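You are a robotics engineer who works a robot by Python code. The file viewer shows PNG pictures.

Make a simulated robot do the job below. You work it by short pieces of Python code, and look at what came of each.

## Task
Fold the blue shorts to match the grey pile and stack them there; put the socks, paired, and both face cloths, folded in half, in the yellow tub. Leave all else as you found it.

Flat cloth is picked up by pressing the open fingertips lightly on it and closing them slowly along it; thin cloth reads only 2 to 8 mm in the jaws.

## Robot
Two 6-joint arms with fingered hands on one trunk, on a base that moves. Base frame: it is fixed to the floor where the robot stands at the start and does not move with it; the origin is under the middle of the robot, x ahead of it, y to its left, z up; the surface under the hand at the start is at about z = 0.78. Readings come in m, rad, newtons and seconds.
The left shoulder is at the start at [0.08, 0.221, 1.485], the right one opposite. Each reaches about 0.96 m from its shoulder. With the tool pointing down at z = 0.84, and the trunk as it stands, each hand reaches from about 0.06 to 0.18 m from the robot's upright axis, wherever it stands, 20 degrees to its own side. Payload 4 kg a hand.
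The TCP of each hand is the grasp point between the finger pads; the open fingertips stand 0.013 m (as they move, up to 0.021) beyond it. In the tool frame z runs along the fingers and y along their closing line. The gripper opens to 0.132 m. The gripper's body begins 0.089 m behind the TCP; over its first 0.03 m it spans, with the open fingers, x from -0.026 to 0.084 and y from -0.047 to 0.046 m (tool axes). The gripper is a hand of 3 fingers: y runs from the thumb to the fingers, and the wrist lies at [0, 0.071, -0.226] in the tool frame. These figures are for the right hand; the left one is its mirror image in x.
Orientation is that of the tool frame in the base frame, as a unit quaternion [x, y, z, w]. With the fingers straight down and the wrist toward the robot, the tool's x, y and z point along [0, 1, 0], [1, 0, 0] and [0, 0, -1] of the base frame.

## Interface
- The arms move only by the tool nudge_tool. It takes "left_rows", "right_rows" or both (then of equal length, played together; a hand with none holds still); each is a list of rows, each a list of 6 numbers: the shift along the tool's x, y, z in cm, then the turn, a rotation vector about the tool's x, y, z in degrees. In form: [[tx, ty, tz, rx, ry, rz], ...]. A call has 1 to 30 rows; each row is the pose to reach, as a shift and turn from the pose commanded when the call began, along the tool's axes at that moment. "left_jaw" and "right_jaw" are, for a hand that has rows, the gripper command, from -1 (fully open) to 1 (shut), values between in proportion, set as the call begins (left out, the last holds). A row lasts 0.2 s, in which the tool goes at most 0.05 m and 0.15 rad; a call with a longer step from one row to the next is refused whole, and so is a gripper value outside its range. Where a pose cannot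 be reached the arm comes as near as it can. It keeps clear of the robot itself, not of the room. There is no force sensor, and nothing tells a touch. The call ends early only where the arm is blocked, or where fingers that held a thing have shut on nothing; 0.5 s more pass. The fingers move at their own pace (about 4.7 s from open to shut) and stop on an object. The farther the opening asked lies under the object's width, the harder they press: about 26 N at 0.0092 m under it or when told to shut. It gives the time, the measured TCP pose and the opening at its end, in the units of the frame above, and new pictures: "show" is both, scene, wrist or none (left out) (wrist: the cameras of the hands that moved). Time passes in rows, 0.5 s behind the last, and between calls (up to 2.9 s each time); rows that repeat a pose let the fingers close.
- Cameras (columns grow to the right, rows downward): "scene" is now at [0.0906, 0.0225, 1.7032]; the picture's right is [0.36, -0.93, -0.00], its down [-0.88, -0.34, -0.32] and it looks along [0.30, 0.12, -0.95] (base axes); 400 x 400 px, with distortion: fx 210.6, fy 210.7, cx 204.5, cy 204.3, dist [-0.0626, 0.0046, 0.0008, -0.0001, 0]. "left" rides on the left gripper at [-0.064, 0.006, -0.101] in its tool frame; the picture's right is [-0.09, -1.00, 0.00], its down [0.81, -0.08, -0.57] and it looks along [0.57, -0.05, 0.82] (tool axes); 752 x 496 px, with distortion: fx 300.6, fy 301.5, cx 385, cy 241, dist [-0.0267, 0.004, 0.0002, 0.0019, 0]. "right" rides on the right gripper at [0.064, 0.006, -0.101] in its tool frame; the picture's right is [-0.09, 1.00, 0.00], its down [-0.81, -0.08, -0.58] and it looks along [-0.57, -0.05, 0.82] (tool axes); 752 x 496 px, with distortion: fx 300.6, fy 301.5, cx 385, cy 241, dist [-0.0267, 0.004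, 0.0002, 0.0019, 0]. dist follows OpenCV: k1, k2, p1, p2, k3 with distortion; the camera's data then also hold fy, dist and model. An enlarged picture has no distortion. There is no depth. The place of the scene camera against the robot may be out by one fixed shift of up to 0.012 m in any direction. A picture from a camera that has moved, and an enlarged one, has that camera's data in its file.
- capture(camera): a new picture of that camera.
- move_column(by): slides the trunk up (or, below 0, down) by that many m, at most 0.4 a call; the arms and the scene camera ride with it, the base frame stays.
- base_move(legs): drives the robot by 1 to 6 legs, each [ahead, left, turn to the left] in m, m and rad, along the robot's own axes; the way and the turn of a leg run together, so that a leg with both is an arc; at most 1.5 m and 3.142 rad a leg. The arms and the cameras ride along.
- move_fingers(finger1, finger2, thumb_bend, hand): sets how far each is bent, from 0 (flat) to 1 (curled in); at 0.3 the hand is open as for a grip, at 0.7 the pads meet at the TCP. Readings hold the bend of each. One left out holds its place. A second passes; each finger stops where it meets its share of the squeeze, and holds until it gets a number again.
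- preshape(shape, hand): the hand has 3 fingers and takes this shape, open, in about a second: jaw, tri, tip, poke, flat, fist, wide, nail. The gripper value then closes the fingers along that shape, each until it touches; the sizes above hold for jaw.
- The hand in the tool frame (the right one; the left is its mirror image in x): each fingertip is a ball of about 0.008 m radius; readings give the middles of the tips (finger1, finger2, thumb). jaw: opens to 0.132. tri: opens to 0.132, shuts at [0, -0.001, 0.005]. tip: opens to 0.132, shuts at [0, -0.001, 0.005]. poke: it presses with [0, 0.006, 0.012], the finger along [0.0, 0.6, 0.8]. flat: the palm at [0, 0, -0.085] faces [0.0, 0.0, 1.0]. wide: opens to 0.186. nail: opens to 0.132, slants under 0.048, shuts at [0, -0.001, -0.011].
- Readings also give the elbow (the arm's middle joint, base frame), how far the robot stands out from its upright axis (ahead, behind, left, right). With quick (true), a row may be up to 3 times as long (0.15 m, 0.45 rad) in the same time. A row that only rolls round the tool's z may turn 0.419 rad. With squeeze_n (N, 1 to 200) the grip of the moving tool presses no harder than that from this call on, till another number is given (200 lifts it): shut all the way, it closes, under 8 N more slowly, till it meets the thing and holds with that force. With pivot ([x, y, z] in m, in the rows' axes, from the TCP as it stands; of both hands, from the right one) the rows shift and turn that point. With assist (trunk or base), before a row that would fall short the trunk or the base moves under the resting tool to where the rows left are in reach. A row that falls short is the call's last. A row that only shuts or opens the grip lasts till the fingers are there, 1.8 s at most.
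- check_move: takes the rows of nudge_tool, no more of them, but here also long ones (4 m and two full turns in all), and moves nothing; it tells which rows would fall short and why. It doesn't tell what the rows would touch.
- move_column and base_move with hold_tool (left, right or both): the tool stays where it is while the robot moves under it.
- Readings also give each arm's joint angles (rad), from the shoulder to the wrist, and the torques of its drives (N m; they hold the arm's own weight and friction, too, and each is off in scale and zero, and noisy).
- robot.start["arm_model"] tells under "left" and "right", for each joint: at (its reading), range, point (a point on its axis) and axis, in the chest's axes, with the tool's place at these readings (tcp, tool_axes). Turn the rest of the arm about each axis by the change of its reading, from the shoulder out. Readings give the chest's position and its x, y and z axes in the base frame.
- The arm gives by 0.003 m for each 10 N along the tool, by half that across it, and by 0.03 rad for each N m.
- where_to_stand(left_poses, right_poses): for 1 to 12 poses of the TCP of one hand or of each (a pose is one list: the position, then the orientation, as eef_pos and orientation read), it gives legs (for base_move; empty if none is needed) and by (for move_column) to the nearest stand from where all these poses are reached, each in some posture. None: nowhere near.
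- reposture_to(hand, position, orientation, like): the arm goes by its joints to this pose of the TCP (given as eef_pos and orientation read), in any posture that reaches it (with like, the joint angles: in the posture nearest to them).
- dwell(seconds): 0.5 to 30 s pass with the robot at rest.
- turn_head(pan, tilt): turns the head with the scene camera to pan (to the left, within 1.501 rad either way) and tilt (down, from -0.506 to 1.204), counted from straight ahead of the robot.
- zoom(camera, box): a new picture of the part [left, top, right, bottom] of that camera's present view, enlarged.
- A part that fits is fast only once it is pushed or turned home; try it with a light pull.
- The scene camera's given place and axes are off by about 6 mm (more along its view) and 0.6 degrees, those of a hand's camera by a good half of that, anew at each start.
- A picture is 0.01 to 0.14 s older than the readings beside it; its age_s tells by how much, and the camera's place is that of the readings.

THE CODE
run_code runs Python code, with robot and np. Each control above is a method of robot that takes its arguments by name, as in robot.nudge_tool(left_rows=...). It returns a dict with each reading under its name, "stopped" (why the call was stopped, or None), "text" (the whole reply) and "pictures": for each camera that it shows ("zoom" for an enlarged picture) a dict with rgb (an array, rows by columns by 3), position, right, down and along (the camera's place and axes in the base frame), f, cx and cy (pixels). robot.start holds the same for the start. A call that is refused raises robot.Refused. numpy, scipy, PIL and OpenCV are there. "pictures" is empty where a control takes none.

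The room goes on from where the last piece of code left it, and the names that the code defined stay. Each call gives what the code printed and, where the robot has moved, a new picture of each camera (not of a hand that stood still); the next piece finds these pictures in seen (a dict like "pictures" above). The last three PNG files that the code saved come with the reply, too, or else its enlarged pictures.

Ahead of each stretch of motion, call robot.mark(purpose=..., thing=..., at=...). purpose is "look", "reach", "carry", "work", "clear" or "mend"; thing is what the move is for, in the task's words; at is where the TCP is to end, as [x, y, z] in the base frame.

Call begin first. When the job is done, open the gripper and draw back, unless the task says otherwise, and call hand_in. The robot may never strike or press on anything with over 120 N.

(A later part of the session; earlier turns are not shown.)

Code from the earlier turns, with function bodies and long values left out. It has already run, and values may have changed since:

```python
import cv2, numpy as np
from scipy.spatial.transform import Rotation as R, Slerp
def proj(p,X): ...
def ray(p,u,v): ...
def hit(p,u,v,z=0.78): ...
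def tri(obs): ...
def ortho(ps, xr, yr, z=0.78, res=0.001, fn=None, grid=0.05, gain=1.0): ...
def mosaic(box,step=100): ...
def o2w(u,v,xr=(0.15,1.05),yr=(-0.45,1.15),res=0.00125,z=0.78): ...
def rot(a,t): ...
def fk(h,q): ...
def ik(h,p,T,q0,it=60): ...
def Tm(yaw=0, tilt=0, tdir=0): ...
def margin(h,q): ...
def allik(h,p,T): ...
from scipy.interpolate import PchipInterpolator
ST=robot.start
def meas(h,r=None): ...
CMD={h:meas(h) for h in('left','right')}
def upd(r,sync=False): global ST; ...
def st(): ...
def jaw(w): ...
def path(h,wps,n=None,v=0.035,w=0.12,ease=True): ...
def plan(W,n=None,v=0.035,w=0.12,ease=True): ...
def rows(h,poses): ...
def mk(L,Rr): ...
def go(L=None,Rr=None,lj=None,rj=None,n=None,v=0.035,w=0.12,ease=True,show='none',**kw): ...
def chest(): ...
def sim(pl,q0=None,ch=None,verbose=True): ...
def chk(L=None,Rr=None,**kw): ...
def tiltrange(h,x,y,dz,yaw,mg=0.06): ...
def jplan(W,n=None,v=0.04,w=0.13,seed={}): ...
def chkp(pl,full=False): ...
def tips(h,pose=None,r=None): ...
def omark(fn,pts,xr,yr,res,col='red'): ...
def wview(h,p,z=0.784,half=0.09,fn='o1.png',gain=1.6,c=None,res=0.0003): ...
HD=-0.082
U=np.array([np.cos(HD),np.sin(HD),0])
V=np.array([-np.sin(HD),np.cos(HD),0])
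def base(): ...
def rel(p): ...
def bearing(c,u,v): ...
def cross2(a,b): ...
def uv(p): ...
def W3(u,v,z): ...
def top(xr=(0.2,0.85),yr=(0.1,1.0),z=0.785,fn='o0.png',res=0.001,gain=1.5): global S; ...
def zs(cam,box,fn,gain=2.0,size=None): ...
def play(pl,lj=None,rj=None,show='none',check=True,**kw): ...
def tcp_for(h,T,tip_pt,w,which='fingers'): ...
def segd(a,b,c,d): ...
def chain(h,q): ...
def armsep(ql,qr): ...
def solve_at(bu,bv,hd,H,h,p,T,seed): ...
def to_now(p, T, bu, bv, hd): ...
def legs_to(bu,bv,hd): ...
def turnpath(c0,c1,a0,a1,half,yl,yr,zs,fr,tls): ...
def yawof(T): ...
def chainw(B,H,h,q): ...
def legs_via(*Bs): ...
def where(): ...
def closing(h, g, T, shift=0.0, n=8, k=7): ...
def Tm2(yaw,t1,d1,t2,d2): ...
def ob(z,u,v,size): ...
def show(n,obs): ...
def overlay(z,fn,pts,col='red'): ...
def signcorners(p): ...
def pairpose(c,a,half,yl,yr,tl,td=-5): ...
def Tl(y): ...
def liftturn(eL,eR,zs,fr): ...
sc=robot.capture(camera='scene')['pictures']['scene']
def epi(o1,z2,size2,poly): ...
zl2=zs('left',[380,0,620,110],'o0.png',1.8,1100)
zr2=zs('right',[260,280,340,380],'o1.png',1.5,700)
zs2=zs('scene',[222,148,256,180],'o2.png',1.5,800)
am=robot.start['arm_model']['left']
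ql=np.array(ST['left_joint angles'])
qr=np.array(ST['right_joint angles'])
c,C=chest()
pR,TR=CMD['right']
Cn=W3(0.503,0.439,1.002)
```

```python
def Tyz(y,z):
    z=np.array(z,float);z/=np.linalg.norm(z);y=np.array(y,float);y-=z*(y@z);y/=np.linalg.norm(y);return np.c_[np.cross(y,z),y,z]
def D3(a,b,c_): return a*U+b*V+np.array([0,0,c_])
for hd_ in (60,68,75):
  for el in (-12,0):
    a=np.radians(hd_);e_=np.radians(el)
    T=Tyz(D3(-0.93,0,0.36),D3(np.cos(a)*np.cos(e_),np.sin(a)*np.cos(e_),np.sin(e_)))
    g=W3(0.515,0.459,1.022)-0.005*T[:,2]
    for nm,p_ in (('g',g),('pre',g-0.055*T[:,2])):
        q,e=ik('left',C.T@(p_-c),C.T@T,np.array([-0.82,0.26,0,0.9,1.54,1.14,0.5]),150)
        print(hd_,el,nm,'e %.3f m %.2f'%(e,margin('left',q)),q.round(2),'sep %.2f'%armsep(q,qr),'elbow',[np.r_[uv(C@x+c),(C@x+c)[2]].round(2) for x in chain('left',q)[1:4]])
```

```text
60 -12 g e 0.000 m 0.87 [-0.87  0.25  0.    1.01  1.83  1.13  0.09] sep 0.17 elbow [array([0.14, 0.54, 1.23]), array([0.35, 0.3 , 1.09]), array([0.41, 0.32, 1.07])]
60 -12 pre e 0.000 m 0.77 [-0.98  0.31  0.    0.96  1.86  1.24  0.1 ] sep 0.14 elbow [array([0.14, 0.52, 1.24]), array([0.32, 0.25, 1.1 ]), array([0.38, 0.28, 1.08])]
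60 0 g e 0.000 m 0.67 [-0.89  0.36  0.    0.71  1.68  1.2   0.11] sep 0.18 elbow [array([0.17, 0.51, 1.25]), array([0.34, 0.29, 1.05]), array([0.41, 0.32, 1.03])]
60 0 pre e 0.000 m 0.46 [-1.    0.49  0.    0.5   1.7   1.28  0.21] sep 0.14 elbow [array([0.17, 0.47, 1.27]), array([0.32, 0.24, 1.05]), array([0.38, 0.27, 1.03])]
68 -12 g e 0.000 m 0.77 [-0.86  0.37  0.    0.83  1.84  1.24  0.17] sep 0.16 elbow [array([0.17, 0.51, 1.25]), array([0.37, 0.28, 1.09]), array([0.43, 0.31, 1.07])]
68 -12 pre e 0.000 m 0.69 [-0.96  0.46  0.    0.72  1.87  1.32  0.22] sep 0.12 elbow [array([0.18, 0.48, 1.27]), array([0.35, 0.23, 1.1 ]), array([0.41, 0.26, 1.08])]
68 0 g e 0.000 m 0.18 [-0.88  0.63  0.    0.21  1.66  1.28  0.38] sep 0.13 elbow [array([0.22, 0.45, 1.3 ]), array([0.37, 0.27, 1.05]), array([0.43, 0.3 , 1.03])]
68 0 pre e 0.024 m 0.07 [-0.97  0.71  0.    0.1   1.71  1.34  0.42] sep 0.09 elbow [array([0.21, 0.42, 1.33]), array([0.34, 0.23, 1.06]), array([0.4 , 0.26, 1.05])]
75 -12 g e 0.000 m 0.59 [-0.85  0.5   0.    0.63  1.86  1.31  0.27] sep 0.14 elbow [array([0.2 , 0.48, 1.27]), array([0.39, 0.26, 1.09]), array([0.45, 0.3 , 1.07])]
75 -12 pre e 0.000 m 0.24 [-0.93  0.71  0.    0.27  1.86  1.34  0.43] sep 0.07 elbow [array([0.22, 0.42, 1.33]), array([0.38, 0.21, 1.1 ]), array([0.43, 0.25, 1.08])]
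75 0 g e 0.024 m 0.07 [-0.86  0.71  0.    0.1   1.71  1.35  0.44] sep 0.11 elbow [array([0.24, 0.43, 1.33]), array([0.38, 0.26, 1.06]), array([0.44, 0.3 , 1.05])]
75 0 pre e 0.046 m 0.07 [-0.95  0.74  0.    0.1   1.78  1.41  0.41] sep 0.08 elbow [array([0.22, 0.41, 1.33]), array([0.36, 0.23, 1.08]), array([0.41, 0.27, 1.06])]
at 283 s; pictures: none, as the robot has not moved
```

```python
dR=-40
M=rot([0,0,1],np.radians(dR));p1=pR+0.06*V+[0,0,0.04];T1=M@TR
a=np.radians(80);e_=np.radians(-8)
Tg=M@Tyz(D3(-0.93,0,0.36),D3(np.cos(a)*np.cos(e_),np.sin(a)*np.cos(e_),np.sin(e_)))
g=p1+M@(W3(0.515,0.459,1.022)-pR)
pre=g-0.075*Tg[:,2]
print(uv(g),g[2],uv(pre),pre[2])
pl=jplan({'left':[(pre,Tg)],'right':[(p1,T1)]},w=0.11,seed={'left':np.array([-0.7,0,0,1.4,1.6,0.9,0.2])})
chkp(pl)
n=len(pl['left'])
for i in range(0,n,2):
    p_,T_=pl['left'][i];pr_,Tr_=pl['right'][i];Mi=Tr_@TR.T;ci=pr_+Mi@(Cn-pR)
    print(i,'L',uv(p_).round(3),p_[2].round(3),'corner',uv(ci).round(3),ci[2].round(3),'in tool',(T_.T@(ci-p_)).round(3))
```

```text
[0.534 0.552] 1.062 [0.477 0.505] 1.072437982572005
left n 10 min margin 0.66 max err 0.0002 elbow z 1.21 max dq 0.18 q end [-0.83 -0.17  0.    1.62  1.9   0.84 -0.31]
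right n 10 min margin 0.55 max err 0.0000 elbow z 1.22 max dq 0.11 q end [-0.75  0.29  0.    1.84 -0.16 -1.29  1.9 ]
left zmin 0.981 zmax 1.072
right zmin 1.187 zmax 1.230

0 L [0.395 0.502] 0.983 corner [0.502 0.44 ] 1.001 in tool [-0.045 -0.044  0.108]
2 L [0.44  0.508] 0.983 corner [0.5  0.45] 1.003 in tool [-0.043 -0.054  0.051]
4 L [0.474 0.512] 1.001 corner [0.501 0.47 ] 1.01 in tool [-0.025 -0.043  0.013]
6 L [0.488 0.511] 1.031 corner [0.505 0.5  ] 1.022 in tool [ 0.001 -0.019  0.012]
8 L [0.48  0.506] 1.066 corner [0.51  0.537] 1.038 in tool [ 0.022 -0.002  0.046]
at 283 s; pictures: scene
```

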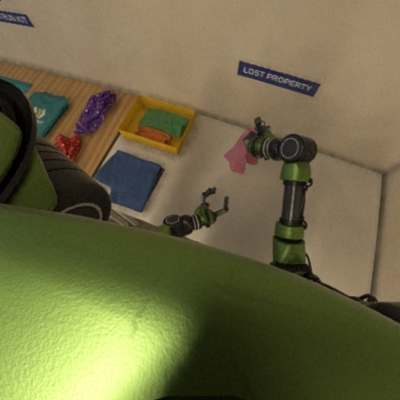

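```python
pl0=pl
# keep the joint-path orientations, but use a straight, late-arriving TCP line
n=len(pl0['left']);p0=CMD['left'][0];L_=[]
for i,(p_,T_) in enumerate(pl0['left']):
    f=np.linalg.norm(pl0['right'][i][0]-pR)/np.linalg.norm(p1-pR)
    t=R.from_matrix(T_@CMD['left'][1].T).magnitude()/R.from_matrix(Tg@CMD['left'][1].T).magnitude()
    L_.append((p0+(pre-p0)*t,T_))
pl={'left':L_,'right':pl0['right']}
sim(pl)
for i in range(0,n):
    p_,T_=pl['left'][i];pr_,Tr_=pl['right'][i];Mi=Tr_@TR.T;ci=pr_+Mi@(Cn-pR)
    print(i,'L',uv(p_).round(3),p_[2].round(3),'corner',uv(ci).round(3),ci[2].round(3),'in tool',(T_.T@(ci-p_)).round(3))
robot.mark(purpose='reach',thing='pink face cloth',at=[float(x) for x in pre])
r=play(pl)
where()
```

```text
left n 10 min margin 0.63 max err 0.0002 elbow z 1.21 max dq 0.23 q end [-0.83 -0.17  0.    1.62  1.9   0.84 -0.31]
right n 10 min margin 0.55 max err 0.0000 elbow z 1.22 max dq 0.11 q end [-0.75  0.29  0.    1.84 -0.16 -1.29  1.9 ]
0 L [0.389 0.5  ] 0.989 corner [0.502 0.44 ] 1.001 in tool [-0.04  -0.042  0.115]
1 L [0.4   0.501] 0.999 corner [0.501 0.443] 1.001 in tool [-0.033 -0.048  0.101]
2 L [0.411 0.501] 1.009 corner [0.5  0.45] 1.003 in tool [-0.024 -0.052  0.087]
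3 L [0.422 0.502] 1.02 corner [0.5   0.458] 1.005 in tool [-0.016 -0.052  0.073]
4 L [0.433 0.502] 1.03 corner [0.501 0.47 ] 1.01 in tool [-0.007 -0.049  0.061]
5 L [0.443 0.503] 1.041 corner [0.502 0.484] 1.015 in tool [ 0.002 -0.041  0.053]
6 L [0.454 0.503] 1.051 corner [0.505 0.5  ] 1.022 in tool [ 0.01  -0.031  0.048]
7 L [0.464 0.504] 1.061 corner [0.507 0.519] 1.03 in tool [ 0.018 -0.018  0.049]
8 L [0.473 0.504] 1.069 corner [0.51  0.537] 1.038 in tool [ 0.023 -0.005  0.053]
9 L [0.477 0.505] 1.072 corner [0.512 0.545] 1.042 in tool [0.024 0.    0.056]
base [-0.019  0.419] -0.5 H 1.584 L [0.477 0.505] 1.072 R [0.57 0.51] 1.23
at 286 s; pictures: scene, right, left
```

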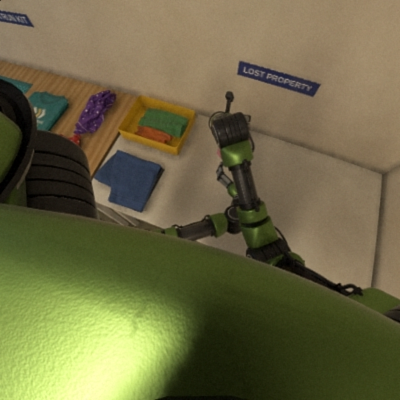

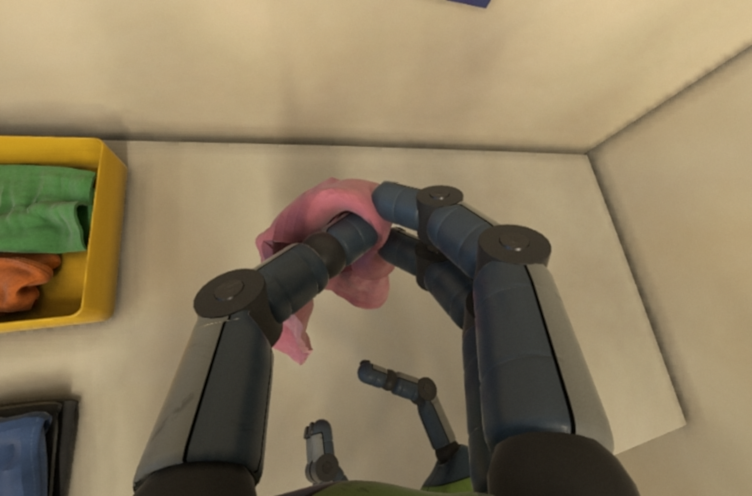

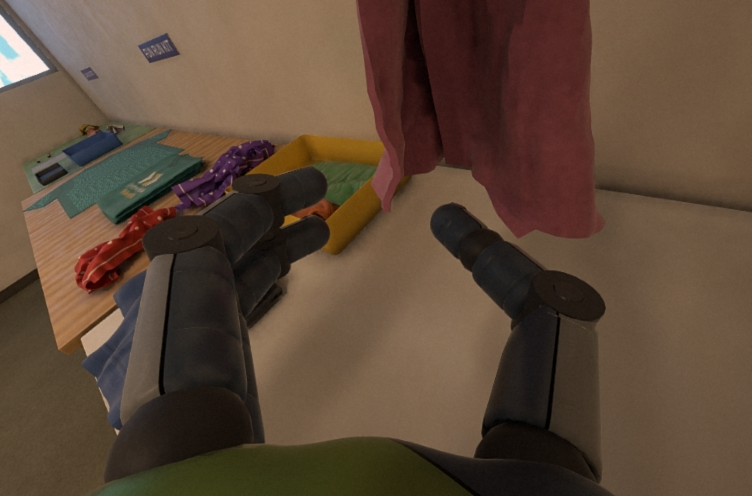

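```python
zl=zs('left',[320,110,480,240],'o0.png',2.5,1000)
zr=zs('right',[250,290,400,440],'o1.png',1.5,900)
Cn2=show('corner',[(seen['left'],388,212),(seen['right'],302,364)])
pL,TL=meas('left');print('in tool',(TL.T@(Cn2-pL)).round(4))
overlay(zr,'o1.png',tips('left'))
```

```text
corner xyz [0.557 0.497 1.04 ] uv [0.514 0.541] res mm [1.6 1.6]
in tool [ 0.025 -0.003  0.056]
at 289 s; pictures: o0.png, o1.png
```

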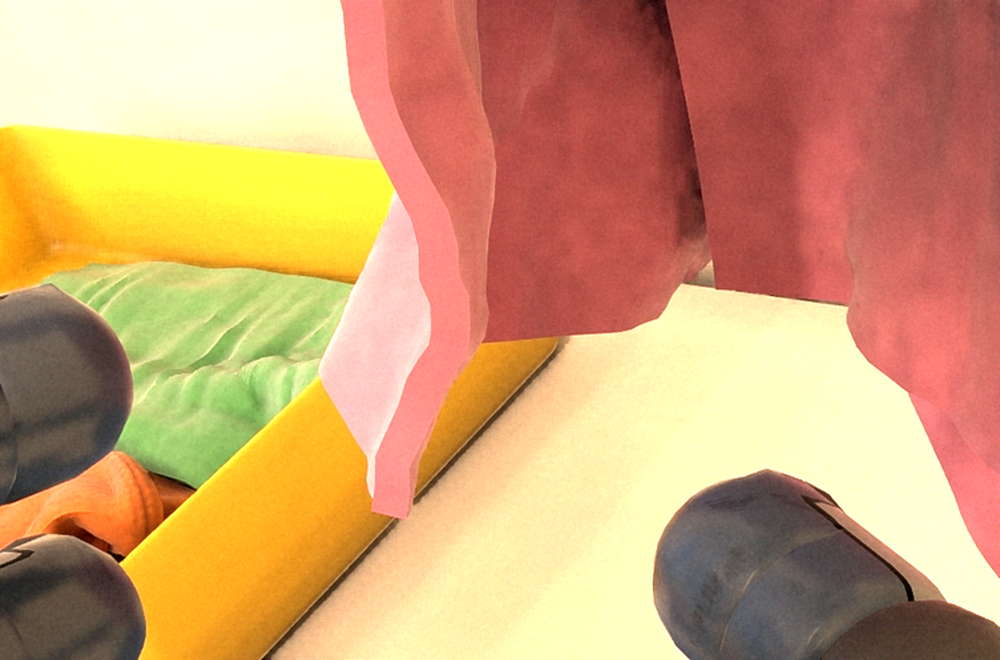

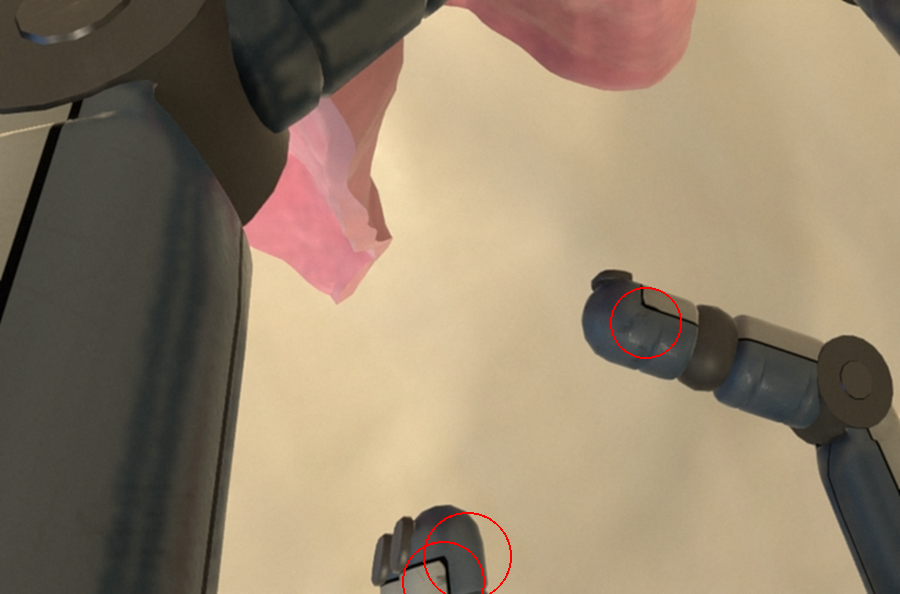

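```python
pL,TL=CMD['left'];g=pL+TL@np.array([0.004,-0.004,0.072])
robot.mark(purpose='reach',thing='pink face cloth',at=[float(x) for x in g])
go(L=[(g,TL)],n=4)
r=play({'left':[(g,TL)]*2},lj=1)
print({k:r[k] for k in r if 'open' in k or 'gap' in k});where()
zl=zs('left',[280,100,500,290],'o0.png',2.0,1000)
```

```text
{'left_finger_gap': 0.0, 'right_finger_gap': 0.0}
base [-0.019  0.419] -0.5 H 1.584 L [0.532 0.548] 1.057 R [0.57 0.51] 1.23
at 293 s; pictures: scene, left, o0.png
```

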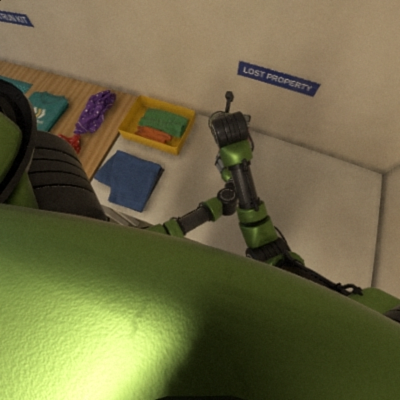

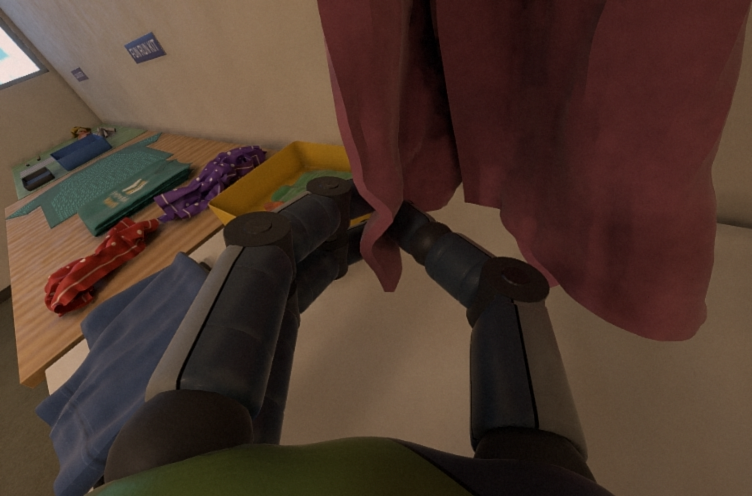

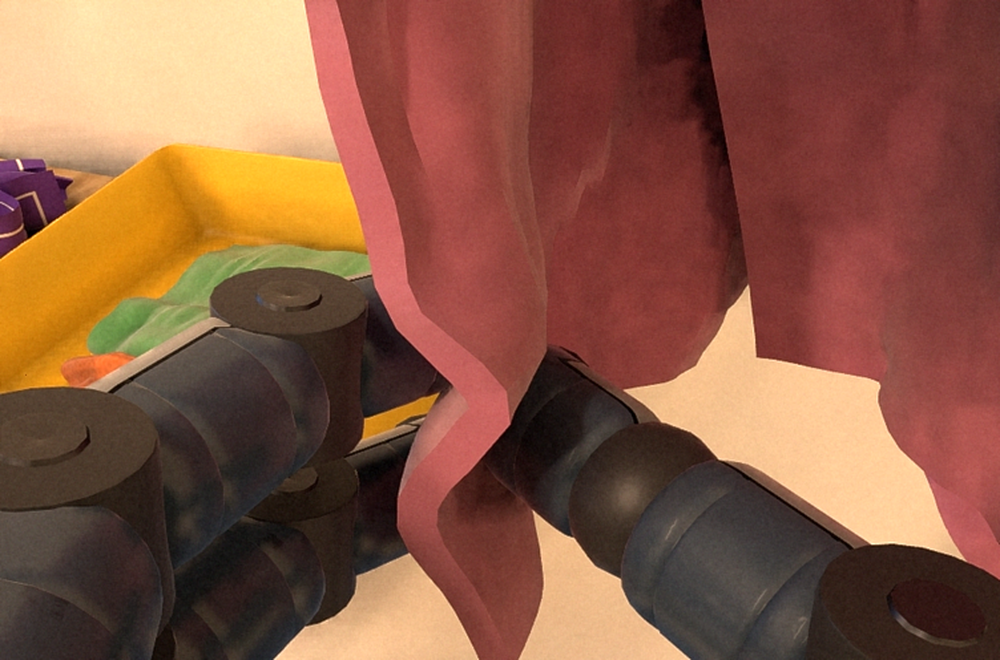

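```python
def TLR(tilt,lean=10,td=0):
    # yaw-0 hands leaning forward by tilt, wrists leaning apart by lean
    base_=Tm(np.degrees(HD),tilt,np.degrees(HD))
    TL_=base_@rot([0,1,0],np.radians(-lean));TR_=base_@rot([0,1,0],np.radians(lean))
    return TL_,TR_
a_,b_=TLR(40);print('L z',uv(a_[:,2]).round(2),'R z',uv(b_[:,2]).round(2))
sd=np.array([0,0.2,0,1.5,0,-1.2,0])
for B9,H in [((0.17,0.80,8),1.44),((0.17,0.80,8),1.38),((0.13,0.80,6),1.40),((0.19,0.80,12),1.44)]:
    print(B9,H)
    for u_,z_,tl in [(0.66,1.11,55),(0.76,1.02,45),(0.86,0.94,38),(0.80,0.89,38),(0.70,0.835,35),(0.68,0.835,20)]:
        a_,b_=TLR(tl)
        q1,e1=solve_at(*B9,H,'left',W3(u_,1.09,z_),a_,sd);q2,e2=solve_at(*B9,H,'right',W3(u_,0.885,z_),b_,sd)
        print('  ',u_,z_,tl,'L e%.3f m%.2f'%(e1,margin('left',q1)),q1.round(2),'R e%.3f m%.2f'%(e2,margin('right',q2)),q2.round(2),'sep %.2f'%armsep(q1,q2))
```

```text
L z [ 0.63 -0.17] R z [0.63 0.17]
(0.17, 0.8, 8) 1.44
   0.66 1.11 55 L e0.072 m0.00 [ 0.18  0.06  0.    2.35  0.26 -2.01 -0.28] R e0.038 m0.00 [-0.67  0.13  0.    2.24 -0.1  -2.01  0.62] sep 0.20
   0.76 1.02 45 L e0.013 m0.00 [ 0.09  0.26  0.    1.83  0.17 -2.01 -0.26] R e0.000 m0.06 [-0.45  0.28  0.    1.81  0.07 -1.95  0.51] sep 0.21
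   0.86 0.94 38 L e0.000 m0.22 [ 0.04  0.55  0.    1.17  0.13 -1.79 -0.26] R e0.000 m0.28 [-0.33  0.52  0.    1.22  0.14 -1.72  0.38] sep 0.21
   0.8 0.89 38 L e0.000 m0.25 [ 0.06  0.37  0.    1.32  0.13 -1.76 -0.29] R e0.000 m0.34 [-0.38  0.36  0.    1.34  0.14 -1.67  0.43] sep 0.21
   0.7 0.835 35 L e0.000 m0.25 [ 0.1   0.12  0.    1.51  0.11 -1.76 -0.33] R e0.000 m0.38 [-0.48  0.15  0.    1.48  0.16 -1.63  0.53] sep 0.21
   0.68 0.835 20 L e0.000 m0.00 [ 0.08  0.23  0.    1.4   0.06 -2.01 -0.29] R e0.000 m0.16 [-0.43  0.24  0.    1.39  0.32 -1.85  0.54] sep 0.21
(0.17, 0.8, 8) 1.38
   0.66 1.11 55 L e0.166 m0.00 [ 0.2   0.2   0.    2.46  0.33 -2.01 -0.19] R e0.121 m0.00 [-0.67  0.27  0.    2.33 -0.12 -2.01  0.59] sep 0.19
   0.76 1.02 45 L e0.079 m0.00 [ 0.09  0.34  0.    1.93  0.19 -2.01 -0.23] R e0.039 m0.00 [-0.45  0.35  0.    1.9   0.08 -2.01  0.52] sep 0.20
   0.86 0.94 38 L e0.000 m0.06 [ 0.04  0.58  0.    1.31  0.13 -1.95 -0.24] R e0.000 m0.13 [-0.33  0.55  0.    1.35  0.15 -1.88  0.41] sep 0.21
   0.8 0.89 38 L e0.000 m0.08 [ 0.06  0.38  0.    1.47  0.13 -1.92 -0.27] R e0.000 m0.18 [-0.38  0.37  0.    1.49  0.14 -1.83  0.45] sep 0.21
   0.7 0.835 35 L e0.000 m0.08 [ 0.1   0.13  0.    1.67  0.12 -1.93 -0.31] R e0.000 m0.21 [-0.48  0.15  0.    1.65  0.17 -1.8   0.56] sep 0.21
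   0.68 0.835 20 L e0.070 m0.00 [ 0.08  0.24  0.    1.57  0.07 -2.01 -0.28] R e0.001 m0.00 [-0.43  0.25  0.    1.55  0.34 -2.01  0.6 ] sep 0.22
(0.13, 0.8, 6) 1.4
   0.66 1.11 55 L e0.116 m0.00 [ 0.2   0.22  0.    2.32  0.28 -2.01 -0.22] R e0.071 m0.00 [-0.62  0.29  0.    2.18 -0.08 -2.01  0.54] sep 0.20
   0.76 1.02 45 L e0.039 m0.00 [ 0.11  0.39  0.    1.78  0.17 -2.01 -0.24] R e0.000 m0.01 [-0.44  0.42  0.    1.71  0.08 -2.    0.47] sep 0.21
   0.86 0.94 38 L e0.000 m0.18 [ 0.07  0.67  0.    1.09  0.13 -1.82 -0.25] R e0.000 m0.27 [-0.33  0.68  0.    1.07  0.14 -1.73  0.35] sep 0.21
   0.8 0.89 38 L e0.000 m0.19 [ 0.08  0.47  0.    1.28  0.13 -1.82 -0.27] R e0.000 m0.29 [-0.38  0.49  0.    1.24  0.14 -1.71  0.4 ] sep 0.21
   0.7 0.835 35 L e0.000 m0.16 [ 0.12  0.21  0.    1.51  0.11 -1.85 -0.31] R e0.000 m0.29 [-0.47  0.26  0.    1.44  0.17 -1.71  0.49] sep 0.21
   0.68 0.835 20 L e0.031 m0.00 [ 0.1   0.32  0.    1.39  0.07 -2.01 -0.27] R e0.000 m0.08 [-0.42  0.36  0.    1.33  0.31 -1.92  0.52] sep 0.21
(0.19, 0.8, 12) 1.44
   0.66 1.11 55 L e0.073 m0.00 [ 0.11  0.05  0.    2.36  0.26 -2.01 -0.28] R e0.048 m0.00 [-0.66  0.07  0.    2.33 -0.12 -2.01  0.66] sep 0.20
   0.76 1.02 45 L e0.015 m0.00 [ 0.01  0.25  0.    1.84  0.17 -2.01 -0.26] R e0.000 m0.03 [-0.41  0.2   0.    1.92  0.07 -1.98  0.54] sep 0.21
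   0.86 0.94 38 L e0.000 m0.21 [-0.04  0.54  0.    1.19  0.13 -1.8  -0.26] R e0.000 m0.22 [-0.28  0.42  0.    1.38  0.14 -1.78  0.41] sep 0.21
   0.8 0.89 38 L e0.000 m0.24 [-0.02  0.35  0.    1.34  0.13 -1.76 -0.28] R e0.000 m0.30 [-0.33  0.26  0.    1.47  0.14 -1.71  0.45] sep 0.21
   0.7 0.835 35 L e0.000 m0.25 [ 0.02  0.11  0.    1.52  0.11 -1.76 -0.33] R e0.000 m0.37 [-0.45  0.06  0.    1.59  0.16 -1.64  0.56] sep 0.20
   0.68 0.835 20 L e0.002 m0.00 [ 0.    0.22  0.    1.41  0.06 -2.01 -0.29] R e0.000 m0.14 [-0.39  0.15  0.    1.51  0.33 -1.87  0.58] sep 0.21
at 293 s; pictures: none, as the robot has not moved
```

```python
for B9,H in [((0.17,0.80,8),1.584),((0.19,0.81,10),1.584),((0.15,0.80,8),1.53)]:
    print(B9,H)
    for u_,z_,tl in [(0.64,1.14,60),(0.66,1.11,55),(0.76,1.02,45),(0.86,0.94,38),(0.80,0.89,38),(0.70,0.835,35),(0.68,0.835,20)]:
        a_,b_=TLR(tl)
        q1,e1=solve_at(*B9,H,'left',W3(u_,1.09,z_),a_,sd);q2,e2=solve_at(*B9,H,'right',W3(u_,0.885,z_),b_,sd)
        print('  ',u_,z_,tl,'L e%.3f m%.2f'%(e1,margin('left',q1)),q1.round(2),'R e%.3f m%.2f'%(e2,margin('right',q2)),q2.round(2),'sep %.2f'%armsep(q1,q2))
```

```text
(0.17, 0.8, 8) 1.584
   0.64 1.14 60 L e0.000 m0.30 [ 0.22 -0.21  0.    2.19  0.25 -1.7  -0.43] R e0.000 m0.34 [-0.75 -0.1   0.    2.09 -0.17 -1.67  0.71] sep 0.21
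   0.66 1.11 55 L e0.000 m0.27 [ 0.18 -0.13  0.    2.07  0.21 -1.73 -0.39] R e0.000 m0.34 [-0.67 -0.05  0.    1.99 -0.09 -1.66  0.66] sep 0.21
   0.76 1.02 45 L e0.000 m0.36 [ 0.09  0.18  0.    1.51  0.15 -1.64 -0.33] R e0.000 m0.46 [-0.45  0.2   0.    1.49  0.07 -1.55  0.48] sep 0.20
   0.86 0.94 38 L e0.000 m0.43 [ 0.04  0.71  0.    0.47  0.13 -1.24 -0.33] R e0.000 m0.57 [-0.33  0.63  0.    0.6   0.15 -1.22  0.31] sep 0.21
   0.8 0.89 38 L e0.000 m0.64 [ 0.06  0.5   0.    0.68  0.13 -1.25 -0.35] R e0.000 m0.67 [-0.38  0.48  0.    0.71  0.15 -1.17  0.36] sep 0.21
   0.7 0.835 35 L e0.000 m0.73 [ 0.1   0.25  0.    0.89  0.11 -1.28 -0.38] R e0.000 m0.81 [-0.48  0.29  0.    0.85  0.18 -1.14  0.44] sep 0.21
   0.68 0.835 20 L e0.000 m0.51 [ 0.08  0.39  0.    0.73  0.06 -1.49 -0.32] R e0.000 m0.65 [-0.43  0.4   0.    0.71  0.31 -1.35  0.38] sep 0.21
(0.19, 0.81, 10) 1.584
   0.64 1.14 60 L e0.000 m0.31 [ 0.16 -0.25  0.    2.23  0.24 -1.69 -0.41] R e0.000 m0.34 [-0.75 -0.17  0.    2.16 -0.19 -1.67  0.75] sep 0.21
   0.66 1.11 55 L e0.000 m0.28 [ 0.12 -0.17  0.    2.11  0.2  -1.73 -0.37] R e0.000 m0.34 [-0.67 -0.13  0.    2.06 -0.1  -1.67  0.69] sep 0.21
   0.76 1.02 45 L e0.000 m0.35 [ 0.03  0.14  0.    1.56  0.15 -1.65 -0.31] R e0.000 m0.44 [-0.43  0.11  0.    1.59  0.07 -1.57  0.49] sep 0.20
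   0.86 0.94 38 L e0.000 m0.61 [-0.01  0.61  0.    0.64  0.13 -1.32 -0.31] R e0.000 m0.68 [-0.29  0.48  0.    0.86  0.14 -1.33  0.33] sep 0.20
   0.8 0.89 38 L e0.000 m0.72 [ 0.    0.43  0.    0.79  0.13 -1.29 -0.33] R e0.000 m0.76 [-0.35  0.35  0.    0.91  0.14 -1.24  0.37] sep 0.21
   0.7 0.835 35 L e0.000 m0.71 [ 0.04  0.2   0.    0.96  0.11 -1.29 -0.36] R e0.000 m0.82 [-0.46  0.18  0.    1.    0.18 -1.18  0.46] sep 0.21
   0.68 0.835 20 L e0.000 m0.48 [ 0.02  0.32  0.    0.82  0.06 -1.53 -0.3 ] R e0.000 m0.59 [-0.41  0.27  0.    0.9   0.31 -1.42  0.41] sep 0.21
(0.15, 0.8, 8) 1.53
   0.64 1.14 60 L e0.000 m0.14 [ 0.2  -0.1   0.    2.26  0.25 -1.87 -0.36] R e0.000 m0.19 [-0.7  -0.01  0.    2.16 -0.16 -1.82  0.64] sep 0.21
   0.66 1.11 55 L e0.000 m0.12 [ 0.16 -0.03  0.    2.13  0.21 -1.89 -0.34] R e0.000 m0.19 [-0.63  0.03  0.    2.06 -0.08 -1.82  0.61] sep 0.21
   0.76 1.02 45 L e0.000 m0.23 [ 0.08  0.25  0.    1.58  0.15 -1.78 -0.3 ] R e0.000 m0.32 [-0.43  0.25  0.    1.57  0.07 -1.69  0.47] sep 0.20
   0.86 0.94 38 L e0.000 m0.57 [ 0.03  0.68  0.    0.68  0.13 -1.43 -0.3 ] R e0.000 m0.61 [-0.31  0.62  0.    0.79  0.14 -1.4   0.32] sep 0.21
   0.8 0.89 38 L e0.000 m0.58 [ 0.05  0.48  0.    0.88  0.12 -1.43 -0.32] R e0.000 m0.66 [-0.36  0.46  0.    0.91  0.14 -1.35  0.36] sep 0.21
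   0.7 0.835 35 L e0.000 m0.55 [ 0.09  0.23  0.    1.09  0.11 -1.46 -0.35] R e0.000 m0.67 [-0.46  0.25  0.    1.07  0.17 -1.33  0.45] sep 0.21
   0.68 0.835 20 L e0.000 m0.32 [ 0.07  0.35  0.    0.95  0.06 -1.69 -0.3 ] R e0.000 m0.46 [-0.41  0.35  0.    0.95  0.3  -1.55  0.42] sep 0.21
at 293 s; pictures: none, as the robot has not moved
```

```python
B9=(0.185,0.80,9)
a_,b_=TLR(55)
eL=to_now(W3(0.67,1.083,1.16),a_,*B9);eR=to_now(W3(0.67,0.888,1.16),b_,*B9)
print(uv(eL[0]),uv(eR[0]))
pL,TL=CMD['left'];pR,TR=CMD['right']
sL=Slerp([0,1],R.from_matrix([TL,eL[1]]));sR=Slerp([0,1],R.from_matrix([TR,eR[1]]))
print(np.degrees(R.from_matrix(eL[1]@TL.T).magnitude()),np.degrees(R.from_matrix(eR[1]@TR.T).magnitude()))
d_0=pL-pR;d_1=eL[0]-eR[0];l0=np.linalg.norm(d_0);l1=np.linalg.norm(d_1)
ax=np.cross(d_0,d_1);ang=np.arctan2(np.linalg.norm(ax),d_0@d_1);ax/=np.linalg.norm(ax)
wl=[];wr=[]
for fr_,fp in [(0.3,0.12),(0.6,0.42),(0.85,0.78),(1,1)]:
    d_=rot(ax,ang*fp)@d_0/l0*(l0+(l1-l0)*fp**3-0.008*np.sin(np.pi*fp))
    r_=pR+(eR[0]-pR)*fr_;r_[2]=pR[2]+(eR[0][2]-pR[2])*fp
    wl.append((r_+d_,sL(fr_).as_matrix()));wr.append((r_,sR(fr_).as_matrix()))
pl=plan({'left':wl,'right':wr},v=0.03,w=0.12)
chkp(pl)
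c,C=chest();q1=np.array(ST['left_joint angles']);q2=np.array(ST['right_joint angles'])
for i,((p_,T_),(pr_,Tr_)) in enumerate(zip(pl['left'],pl['right'])):
    q1,_=ik('left',C.T@(p_-c),C.T@T_,q1);q2,_=ik('right',C.T@(pr_-c),C.T@Tr_,q2)
    print(i,uv(p_).round(3),p_[2].round(3),uv(pr_).round(3),pr_[2].round(3),'d %.3f sep %.2f cam %.3f'%(np.linalg.norm(p_-pr_),armsep(q1,q2),np.linalg.norm(p_+T_@[-0.064,0.006,-0.101]-pr_-Tr_@[0.064,0.006,-0.101])),q1.round(2))
```

```text
[0.506 0.619] [0.474 0.426]
103.93325258993285 73.40947217695602
left n 17 min margin 0.00 max err 0.2798 elbow z 1.21 max dq 0.34 q end [ 0.12 -0.23  0.    2.38  2.86  1.83 -3.  ]
right n 17 min margin 0.19 max err 0.0001 elbow z 1.21 max dq 0.08 q end [-0.67 -0.03  0.    2.12 -0.1  -1.82  0.66]
left zmin 1.057 zmax 1.160
right zmin 1.160 zmax 1.230
left hand would fall short: row 7, 8, 9, 10, 11, 12, 13, 14, 15, 16, 17 (row 7: joint 4 at its end (1 is at the shoulder); short by 0.008 m and 0.122 rad; another posture of the arm reaches the last pose; with assist the robot looks for a place from which the rows are in reach)
0 [0.53  0.548] 1.057 [0.568 0.508] 1.23 d 0.181 sep 0.18 cam 0.224 [-0.61 -0.15  0.    1.55  1.95  0.6  -0.43]
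1 [0.525 0.548] 1.057 [0.562 0.503] 1.229 d 0.181 sep 0.18 cam 0.223 [-0.59 -0.19  0.    1.6   2.06  0.55 -0.62]
2 [0.519 0.548] 1.058 [0.556 0.498] 1.227 d 0.180 sep 0.18 cam 0.221 [-0.56 -0.24  0.    1.65  2.23  0.5  -0.87]
3 [0.515 0.549] 1.058 [0.549 0.492] 1.225 d 0.179 sep 0.18 cam 0.216 [-0.52 -0.27  0.    1.7   2.44  0.47 -1.17]
4 [0.511 0.55 ] 1.059 [0.543 0.487] 1.222 d 0.178 sep 0.18 cam 0.211 [-0.48 -0.31  0.    1.75  2.69  0.47 -1.51]
5 [0.509 0.552] 1.06 [0.537 0.481] 1.22 d 0.177 sep 0.17 cam 0.204 [-0.42 -0.33  0.    1.8   2.86  0.5  -1.85]
6 [0.507 0.558] 1.063 [0.531 0.476] 1.216 d 0.175 sep 0.16 cam 0.193 [-0.36 -0.36  0.    1.85  2.86  0.58 -2.14]
7 [0.504 0.566] 1.067 [0.525 0.471] 1.211 d 0.174 sep 0.16 cam 0.179 [-0.29 -0.37  0.    1.92  2.86  0.7  -2.39]
8 [0.503 0.575] 1.072 [0.518 0.465] 1.206 d 0.174 sep 0.18 cam 0.165 [-0.21 -0.38  0.    1.99  2.86  0.84 -2.6 ]
9 [0.502 0.583] 1.078 [0.512 0.46 ] 1.201 d 0.174 sep 0.19 cam 0.150 [-0.13 -0.38  0.    2.06  2.86  1.   -2.77]
10 [0.501 0.591] 1.086 [0.506 0.454] 1.195 d 0.175 sep 0.20 cam 0.134 [-0.05 -0.37  0.    2.12  2.86  1.17 -2.92]
11 [0.502 0.6  ] 1.097 [0.5   0.449] 1.188 d 0.176 sep 0.21 cam 0.118 [ 0.01 -0.35  0.    2.18  2.86  1.33 -3.  ]
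12 [0.503 0.608] 1.11 [0.494 0.444] 1.181 d 0.179 sep 0.22 cam 0.105 [ 0.06 -0.33  0.    2.24  2.86  1.45 -3.  ]
13 [0.504 0.613] 1.124 [0.487 0.438] 1.175 d 0.183 sep 0.24 cam 0.097 [ 0.09 -0.31  0.    2.29  2.86  1.56 -3.  ]
14 [0.504 0.616] 1.139 [0.481 0.433] 1.168 d 0.187 sep 0.25 cam 0.095 [ 0.11 -0.28  0.    2.34  2.86  1.68 -3.  ]
15 [0.505 0.618] 1.154 [0.476 0.428] 1.162 d 0.193 sep 0.26 cam 0.100 [ 0.12 -0.25  0.    2.37  2.86  1.78 -3.  ]
16 [0.506 0.619] 1.16 [0.474 0.426] 1.16 d 0.195 sep 0.26 cam 0.104 [ 0.12 -0.23  0.    2.38  2.86  1.83 -3.  ]
at 293 s; pictures: scene
```

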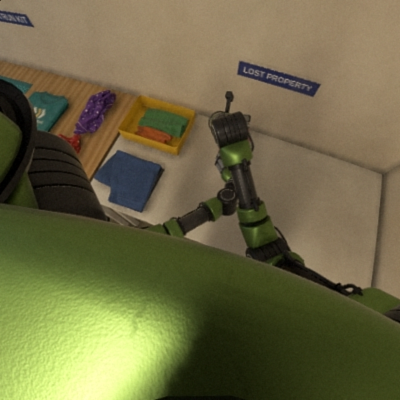

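```python
def wristplan(h,ps,qend,ts,Tend):
    c,C=chest();q0,_=ik(h,C.T@(CMD[h][0]-c),C.T@CMD[h][1],np.array(ST[h+'_joint angles']));q=q0.copy();out=[];Q=[]
    for p,t in zip(ps,ts):
        q[4:]=q0[4:]+(qend[4:]-q0[4:])*t
        for k in range(40):
            pp,TT,pts,axs=fk(h,q);e=C.T@(p-c)-pp
            if np.linalg.norm(e)<1e-5:break
            J=np.cross(axs,pp-pts).T[:,:3];q[[0,1,3]]+=np.linalg.lstsq(J,e,rcond=None)[0]*0.8
        out.append((p,C@fk(h,q)[1]));Q.append(q.copy())
    out[-1]=(ps[-1],Tend)
    return out,Q
a_,b_=TLR(60)
eL=to_now(W3(0.68,1.083,1.16),a_,*B9);eR=to_now(W3(0.68,0.888,1.16),b_,*B9)
qe,e=ik('left',C.T@(eL[0]-c),C.T@eL[1],sd,200);print(qe.round(2),e)
qre,e=ik('right',C.T@(eR[0]-c),C.T@eR[1],sd,200);print(qre.round(2),e)
n=20;vel=np.minimum(1,np.minimum(np.arange(n)+0.8,n-np.arange(n)-0.3)/2);ts=np.cumsum(vel)/vel.sum()
fpf=PchipInterpolator([0,0.3,0.6,0.85,1],[0,0.10,0.42,0.80,1])
d_1=eL[0]-eR[0];l1=np.linalg.norm(d_1);ax=np.cross(d_0,d_1);ang=np.arctan2(np.linalg.norm(ax),d_0@d_1);ax/=np.linalg.norm(ax)
PL=[];PR=[]
for t in ts:
    fp=float(fpf(t));d_=rot(ax,ang*fp)@d_0/l0*(l0+(l1-l0)*fp**3-0.006*np.sin(np.pi*fp))
    r_=pR+(eR[0]-pR)*t;r_[2]=pR[2]+(eR[0][2]-pR[2])*fp;PL.append(r_+d_);PR.append(r_)
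oL,QL=wristplan('left',PL,qe,ts,eL[1]);oR,QR=wristplan('right',PR,qre,np.minimum(1,ts*1.0),eR[1])
pl={'left':oL,'right':oR};chkp(pl)
Tp=TL
for i in range(n):
    (p_,T_),(pr_,Tr_)=oL[i],oR[i]
    print(i,uv(p_).round(3),p_[2].round(3),'zL',np.r_[uv(T_[:,2]),T_[2,2]].round(2),'yL',np.r_[uv(T_[:,1]),T_[2,1]].round(2),'rot %.2f'%R.from_matrix(T_@Tp.T).magnitude(),'sep %.2f cam %.3f'%(armsep(QL[i],QR[i]),np.linalg.norm(p_+T_@[-0.064,0.006,-0.101]-pr_-Tr_@[0.064,0.006,-0.101])));Tp=T_
```

```text
[ 0.13 -0.13  0.    2.18  0.23 -1.76 -0.35] 0.00016539367765463247
[-0.68 -0.06  0.    2.11 -0.16 -1.72  0.65] 4.184840739910568e-05
left n 20 min margin 0.25 max err 0.0002 elbow z 1.21 max dq 0.13 q end [ 0.13 -0.13  0.    2.18  0.23 -1.76 -0.35]
right n 20 min margin 0.29 max err 0.0001 elbow z 1.21 max dq 0.07 q end [-0.68 -0.06  0.    2.11 -0.16 -1.72  0.65]
left zmin 1.057 zmax 1.160
right zmin 1.160 zmax 1.230

0 [0.531 0.546] 1.057 zL [ 0.79  0.6  -0.11] yL [-0.54  0.77  0.35] rot 0.05 sep 0.18 cam 0.227
1 [0.527 0.544] 1.057 zL [ 0.85  0.52 -0.06] yL [-0.47  0.8   0.37] rot 0.12 sep 0.18 cam 0.230
2 [0.523 0.543] 1.057 zL [ 0.9   0.44 -0.02] yL [-0.39  0.82  0.41] rot 0.12 sep 0.18 cam 0.232
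3 [0.519 0.543] 1.057 zL [0.94 0.35 0.02] yL [-0.32  0.84  0.44] rot 0.11 sep 0.18 cam 0.231
4 [0.516 0.544] 1.057 zL [0.96 0.27 0.04] yL [-0.25  0.84  0.49] rot 0.10 sep 0.18 cam 0.229
5 [0.513 0.545] 1.058 zL [0.98 0.19 0.06] yL [-0.19  0.83  0.53] rot 0.10 sep 0.18 cam 0.225
6 [0.51  0.548] 1.059 zL [0.99 0.11 0.06] yL [-0.13  0.81  0.57] rot 0.09 sep 0.18 cam 0.219
7 [0.509 0.554] 1.06 zL [1.   0.05 0.06] yL [-0.07  0.78  0.62] rot 0.08 sep 0.18 cam 0.210
8 [0.508 0.561] 1.063 zL [ 1.   -0.01  0.05] yL [-0.02  0.75  0.67] rot 0.08 sep 0.18 cam 0.199
9 [0.507 0.569] 1.067 zL [ 1.   -0.07  0.03] yL [0.03 0.7  0.71] rot 0.08 sep 0.18 cam 0.186
10 [0.507 0.578] 1.072 zL [ 0.99 -0.12 -0.  ] yL [0.08 0.65 0.76] rot 0.09 sep 0.18 cam 0.172
11 [0.507 0.585] 1.078 zL [ 0.98 -0.17 -0.04] yL [0.13 0.59 0.8 ] rot 0.09 sep 0.18 cam 0.159
12 [0.508 0.593] 1.086 zL [ 0.97 -0.22 -0.09] yL [0.19 0.51 0.84] rot 0.10 sep 0.18 cam 0.145
13 [0.51  0.601] 1.096 zL [ 0.96 -0.26 -0.14] yL [0.24 0.43 0.87] rot 0.10 sep 0.18 cam 0.131
14 [0.511 0.608] 1.107 zL [ 0.94 -0.29 -0.2 ] yL [0.29 0.34 0.89] rot 0.11 sep 0.18 cam 0.118
15 [0.513 0.613] 1.119 zL [ 0.91 -0.31 -0.26] yL [0.34 0.24 0.91] rot 0.11 sep 0.18 cam 0.109
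16 [0.514 0.616] 1.132 zL [ 0.88 -0.33 -0.33] yL [0.39 0.13 0.91] rot 0.11 sep 0.19 cam 0.103
17 [0.515 0.617] 1.144 zL [ 0.85 -0.33 -0.41] yL [0.44 0.03 0.9 ] rot 0.11 sep 0.19 cam 0.102
18 [0.515 0.617] 1.155 zL [ 0.82 -0.32 -0.47] yL [ 0.48 -0.05  0.88] rot 0.09 sep 0.19 cam 0.103
19 [0.516 0.617] 1.16 zL [ 0.81 -0.31 -0.49] yL [ 0.49 -0.08  0.87] rot 0.04 sep 0.20 cam 0.104
at 293 s; pictures: scene
```

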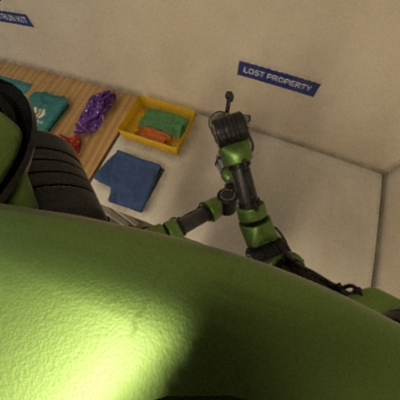

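```python
robot.mark(purpose='work',thing='pink face cloth',at=[float(x) for x in eL[0]])
r=play(pl);where()
sc=robot.capture(camera='scene')['pictures']['scene']
q,_=proj(sc,(eL[0]+eR[0])/2-[0,0,0.08]);print(q)
zsc=zs('scene',[int(q[0]-60),int(q[1]-60),int(q[0]+60),int(q[1]+60)],'o2.png',1.5,1000)
```

```text
base [-0.019  0.419] -0.5 H 1.584 L [0.516 0.617] 1.16 R [0.484 0.425] 1.16
[225.684 159.798]
at 298 s; pictures: scene, right, left, o2.png
```

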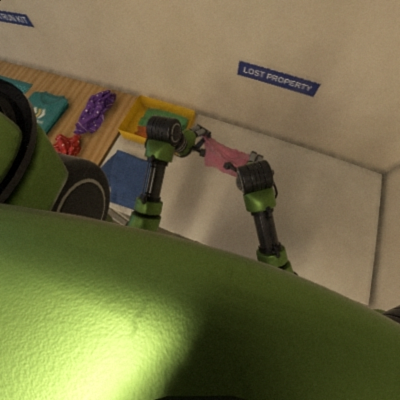

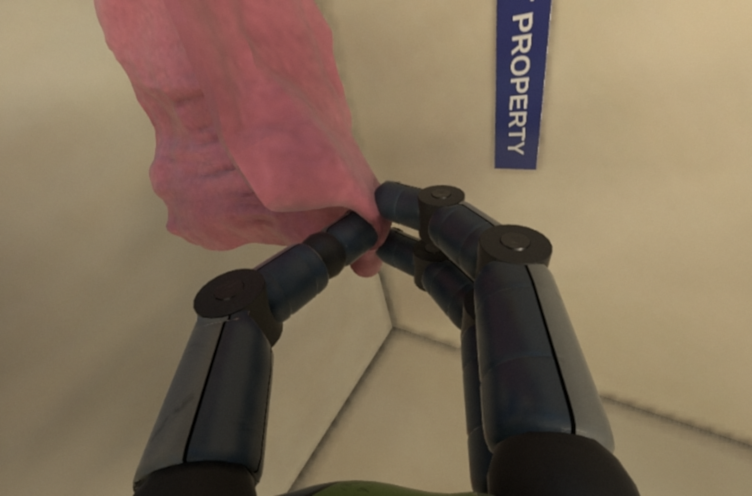

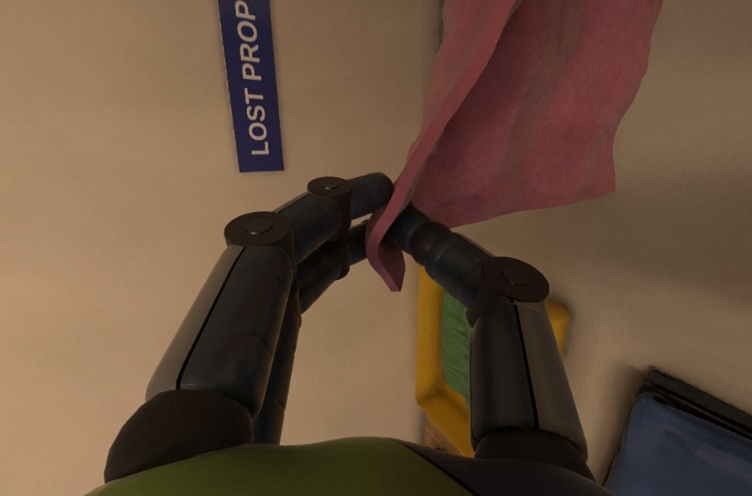

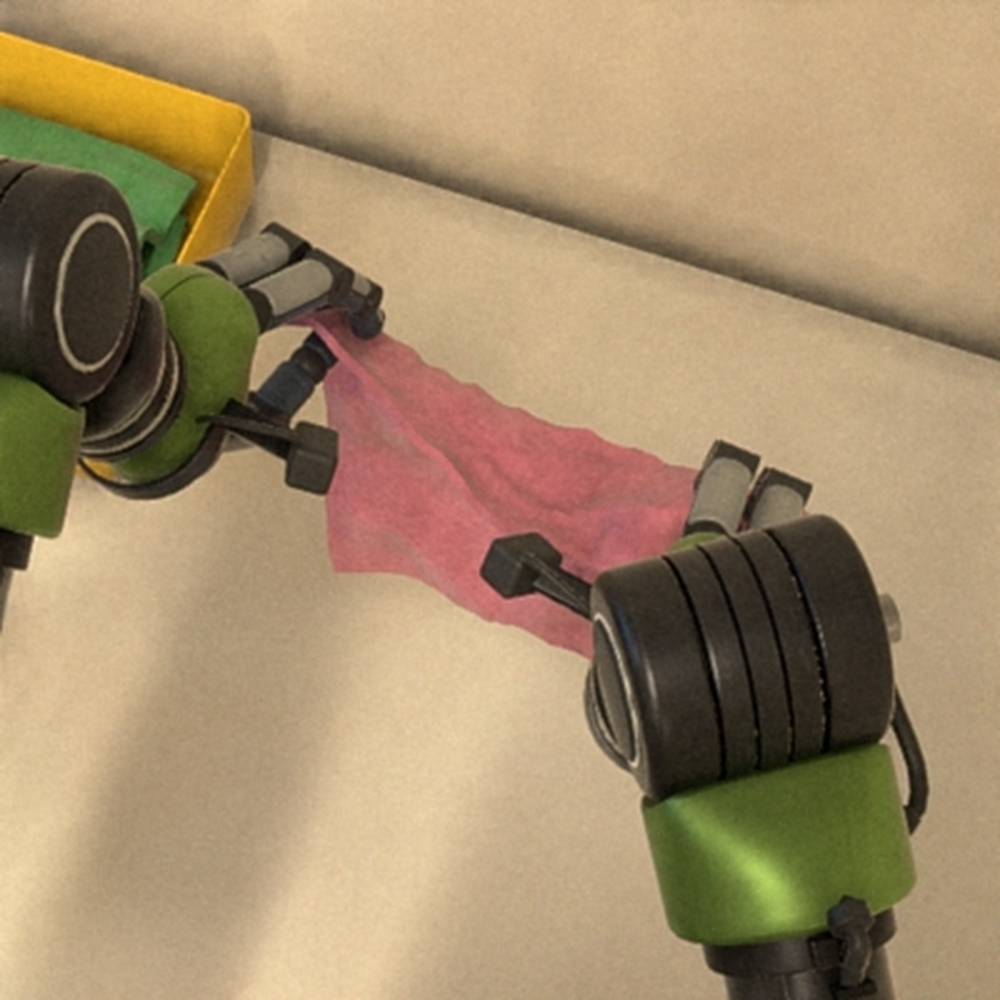

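```python
zr=zs('right',[80,0,480,330],'o0.png',1.6,1100)
zl=zs('left',[330,0,700,310],'o1.png',2.2,1100)
zs2=zs('scene',[200,130,256,186],'o2.png',1.5,1000)
```

```text
at 300 s; pictures: o0.png, o1.png, o2.png
```

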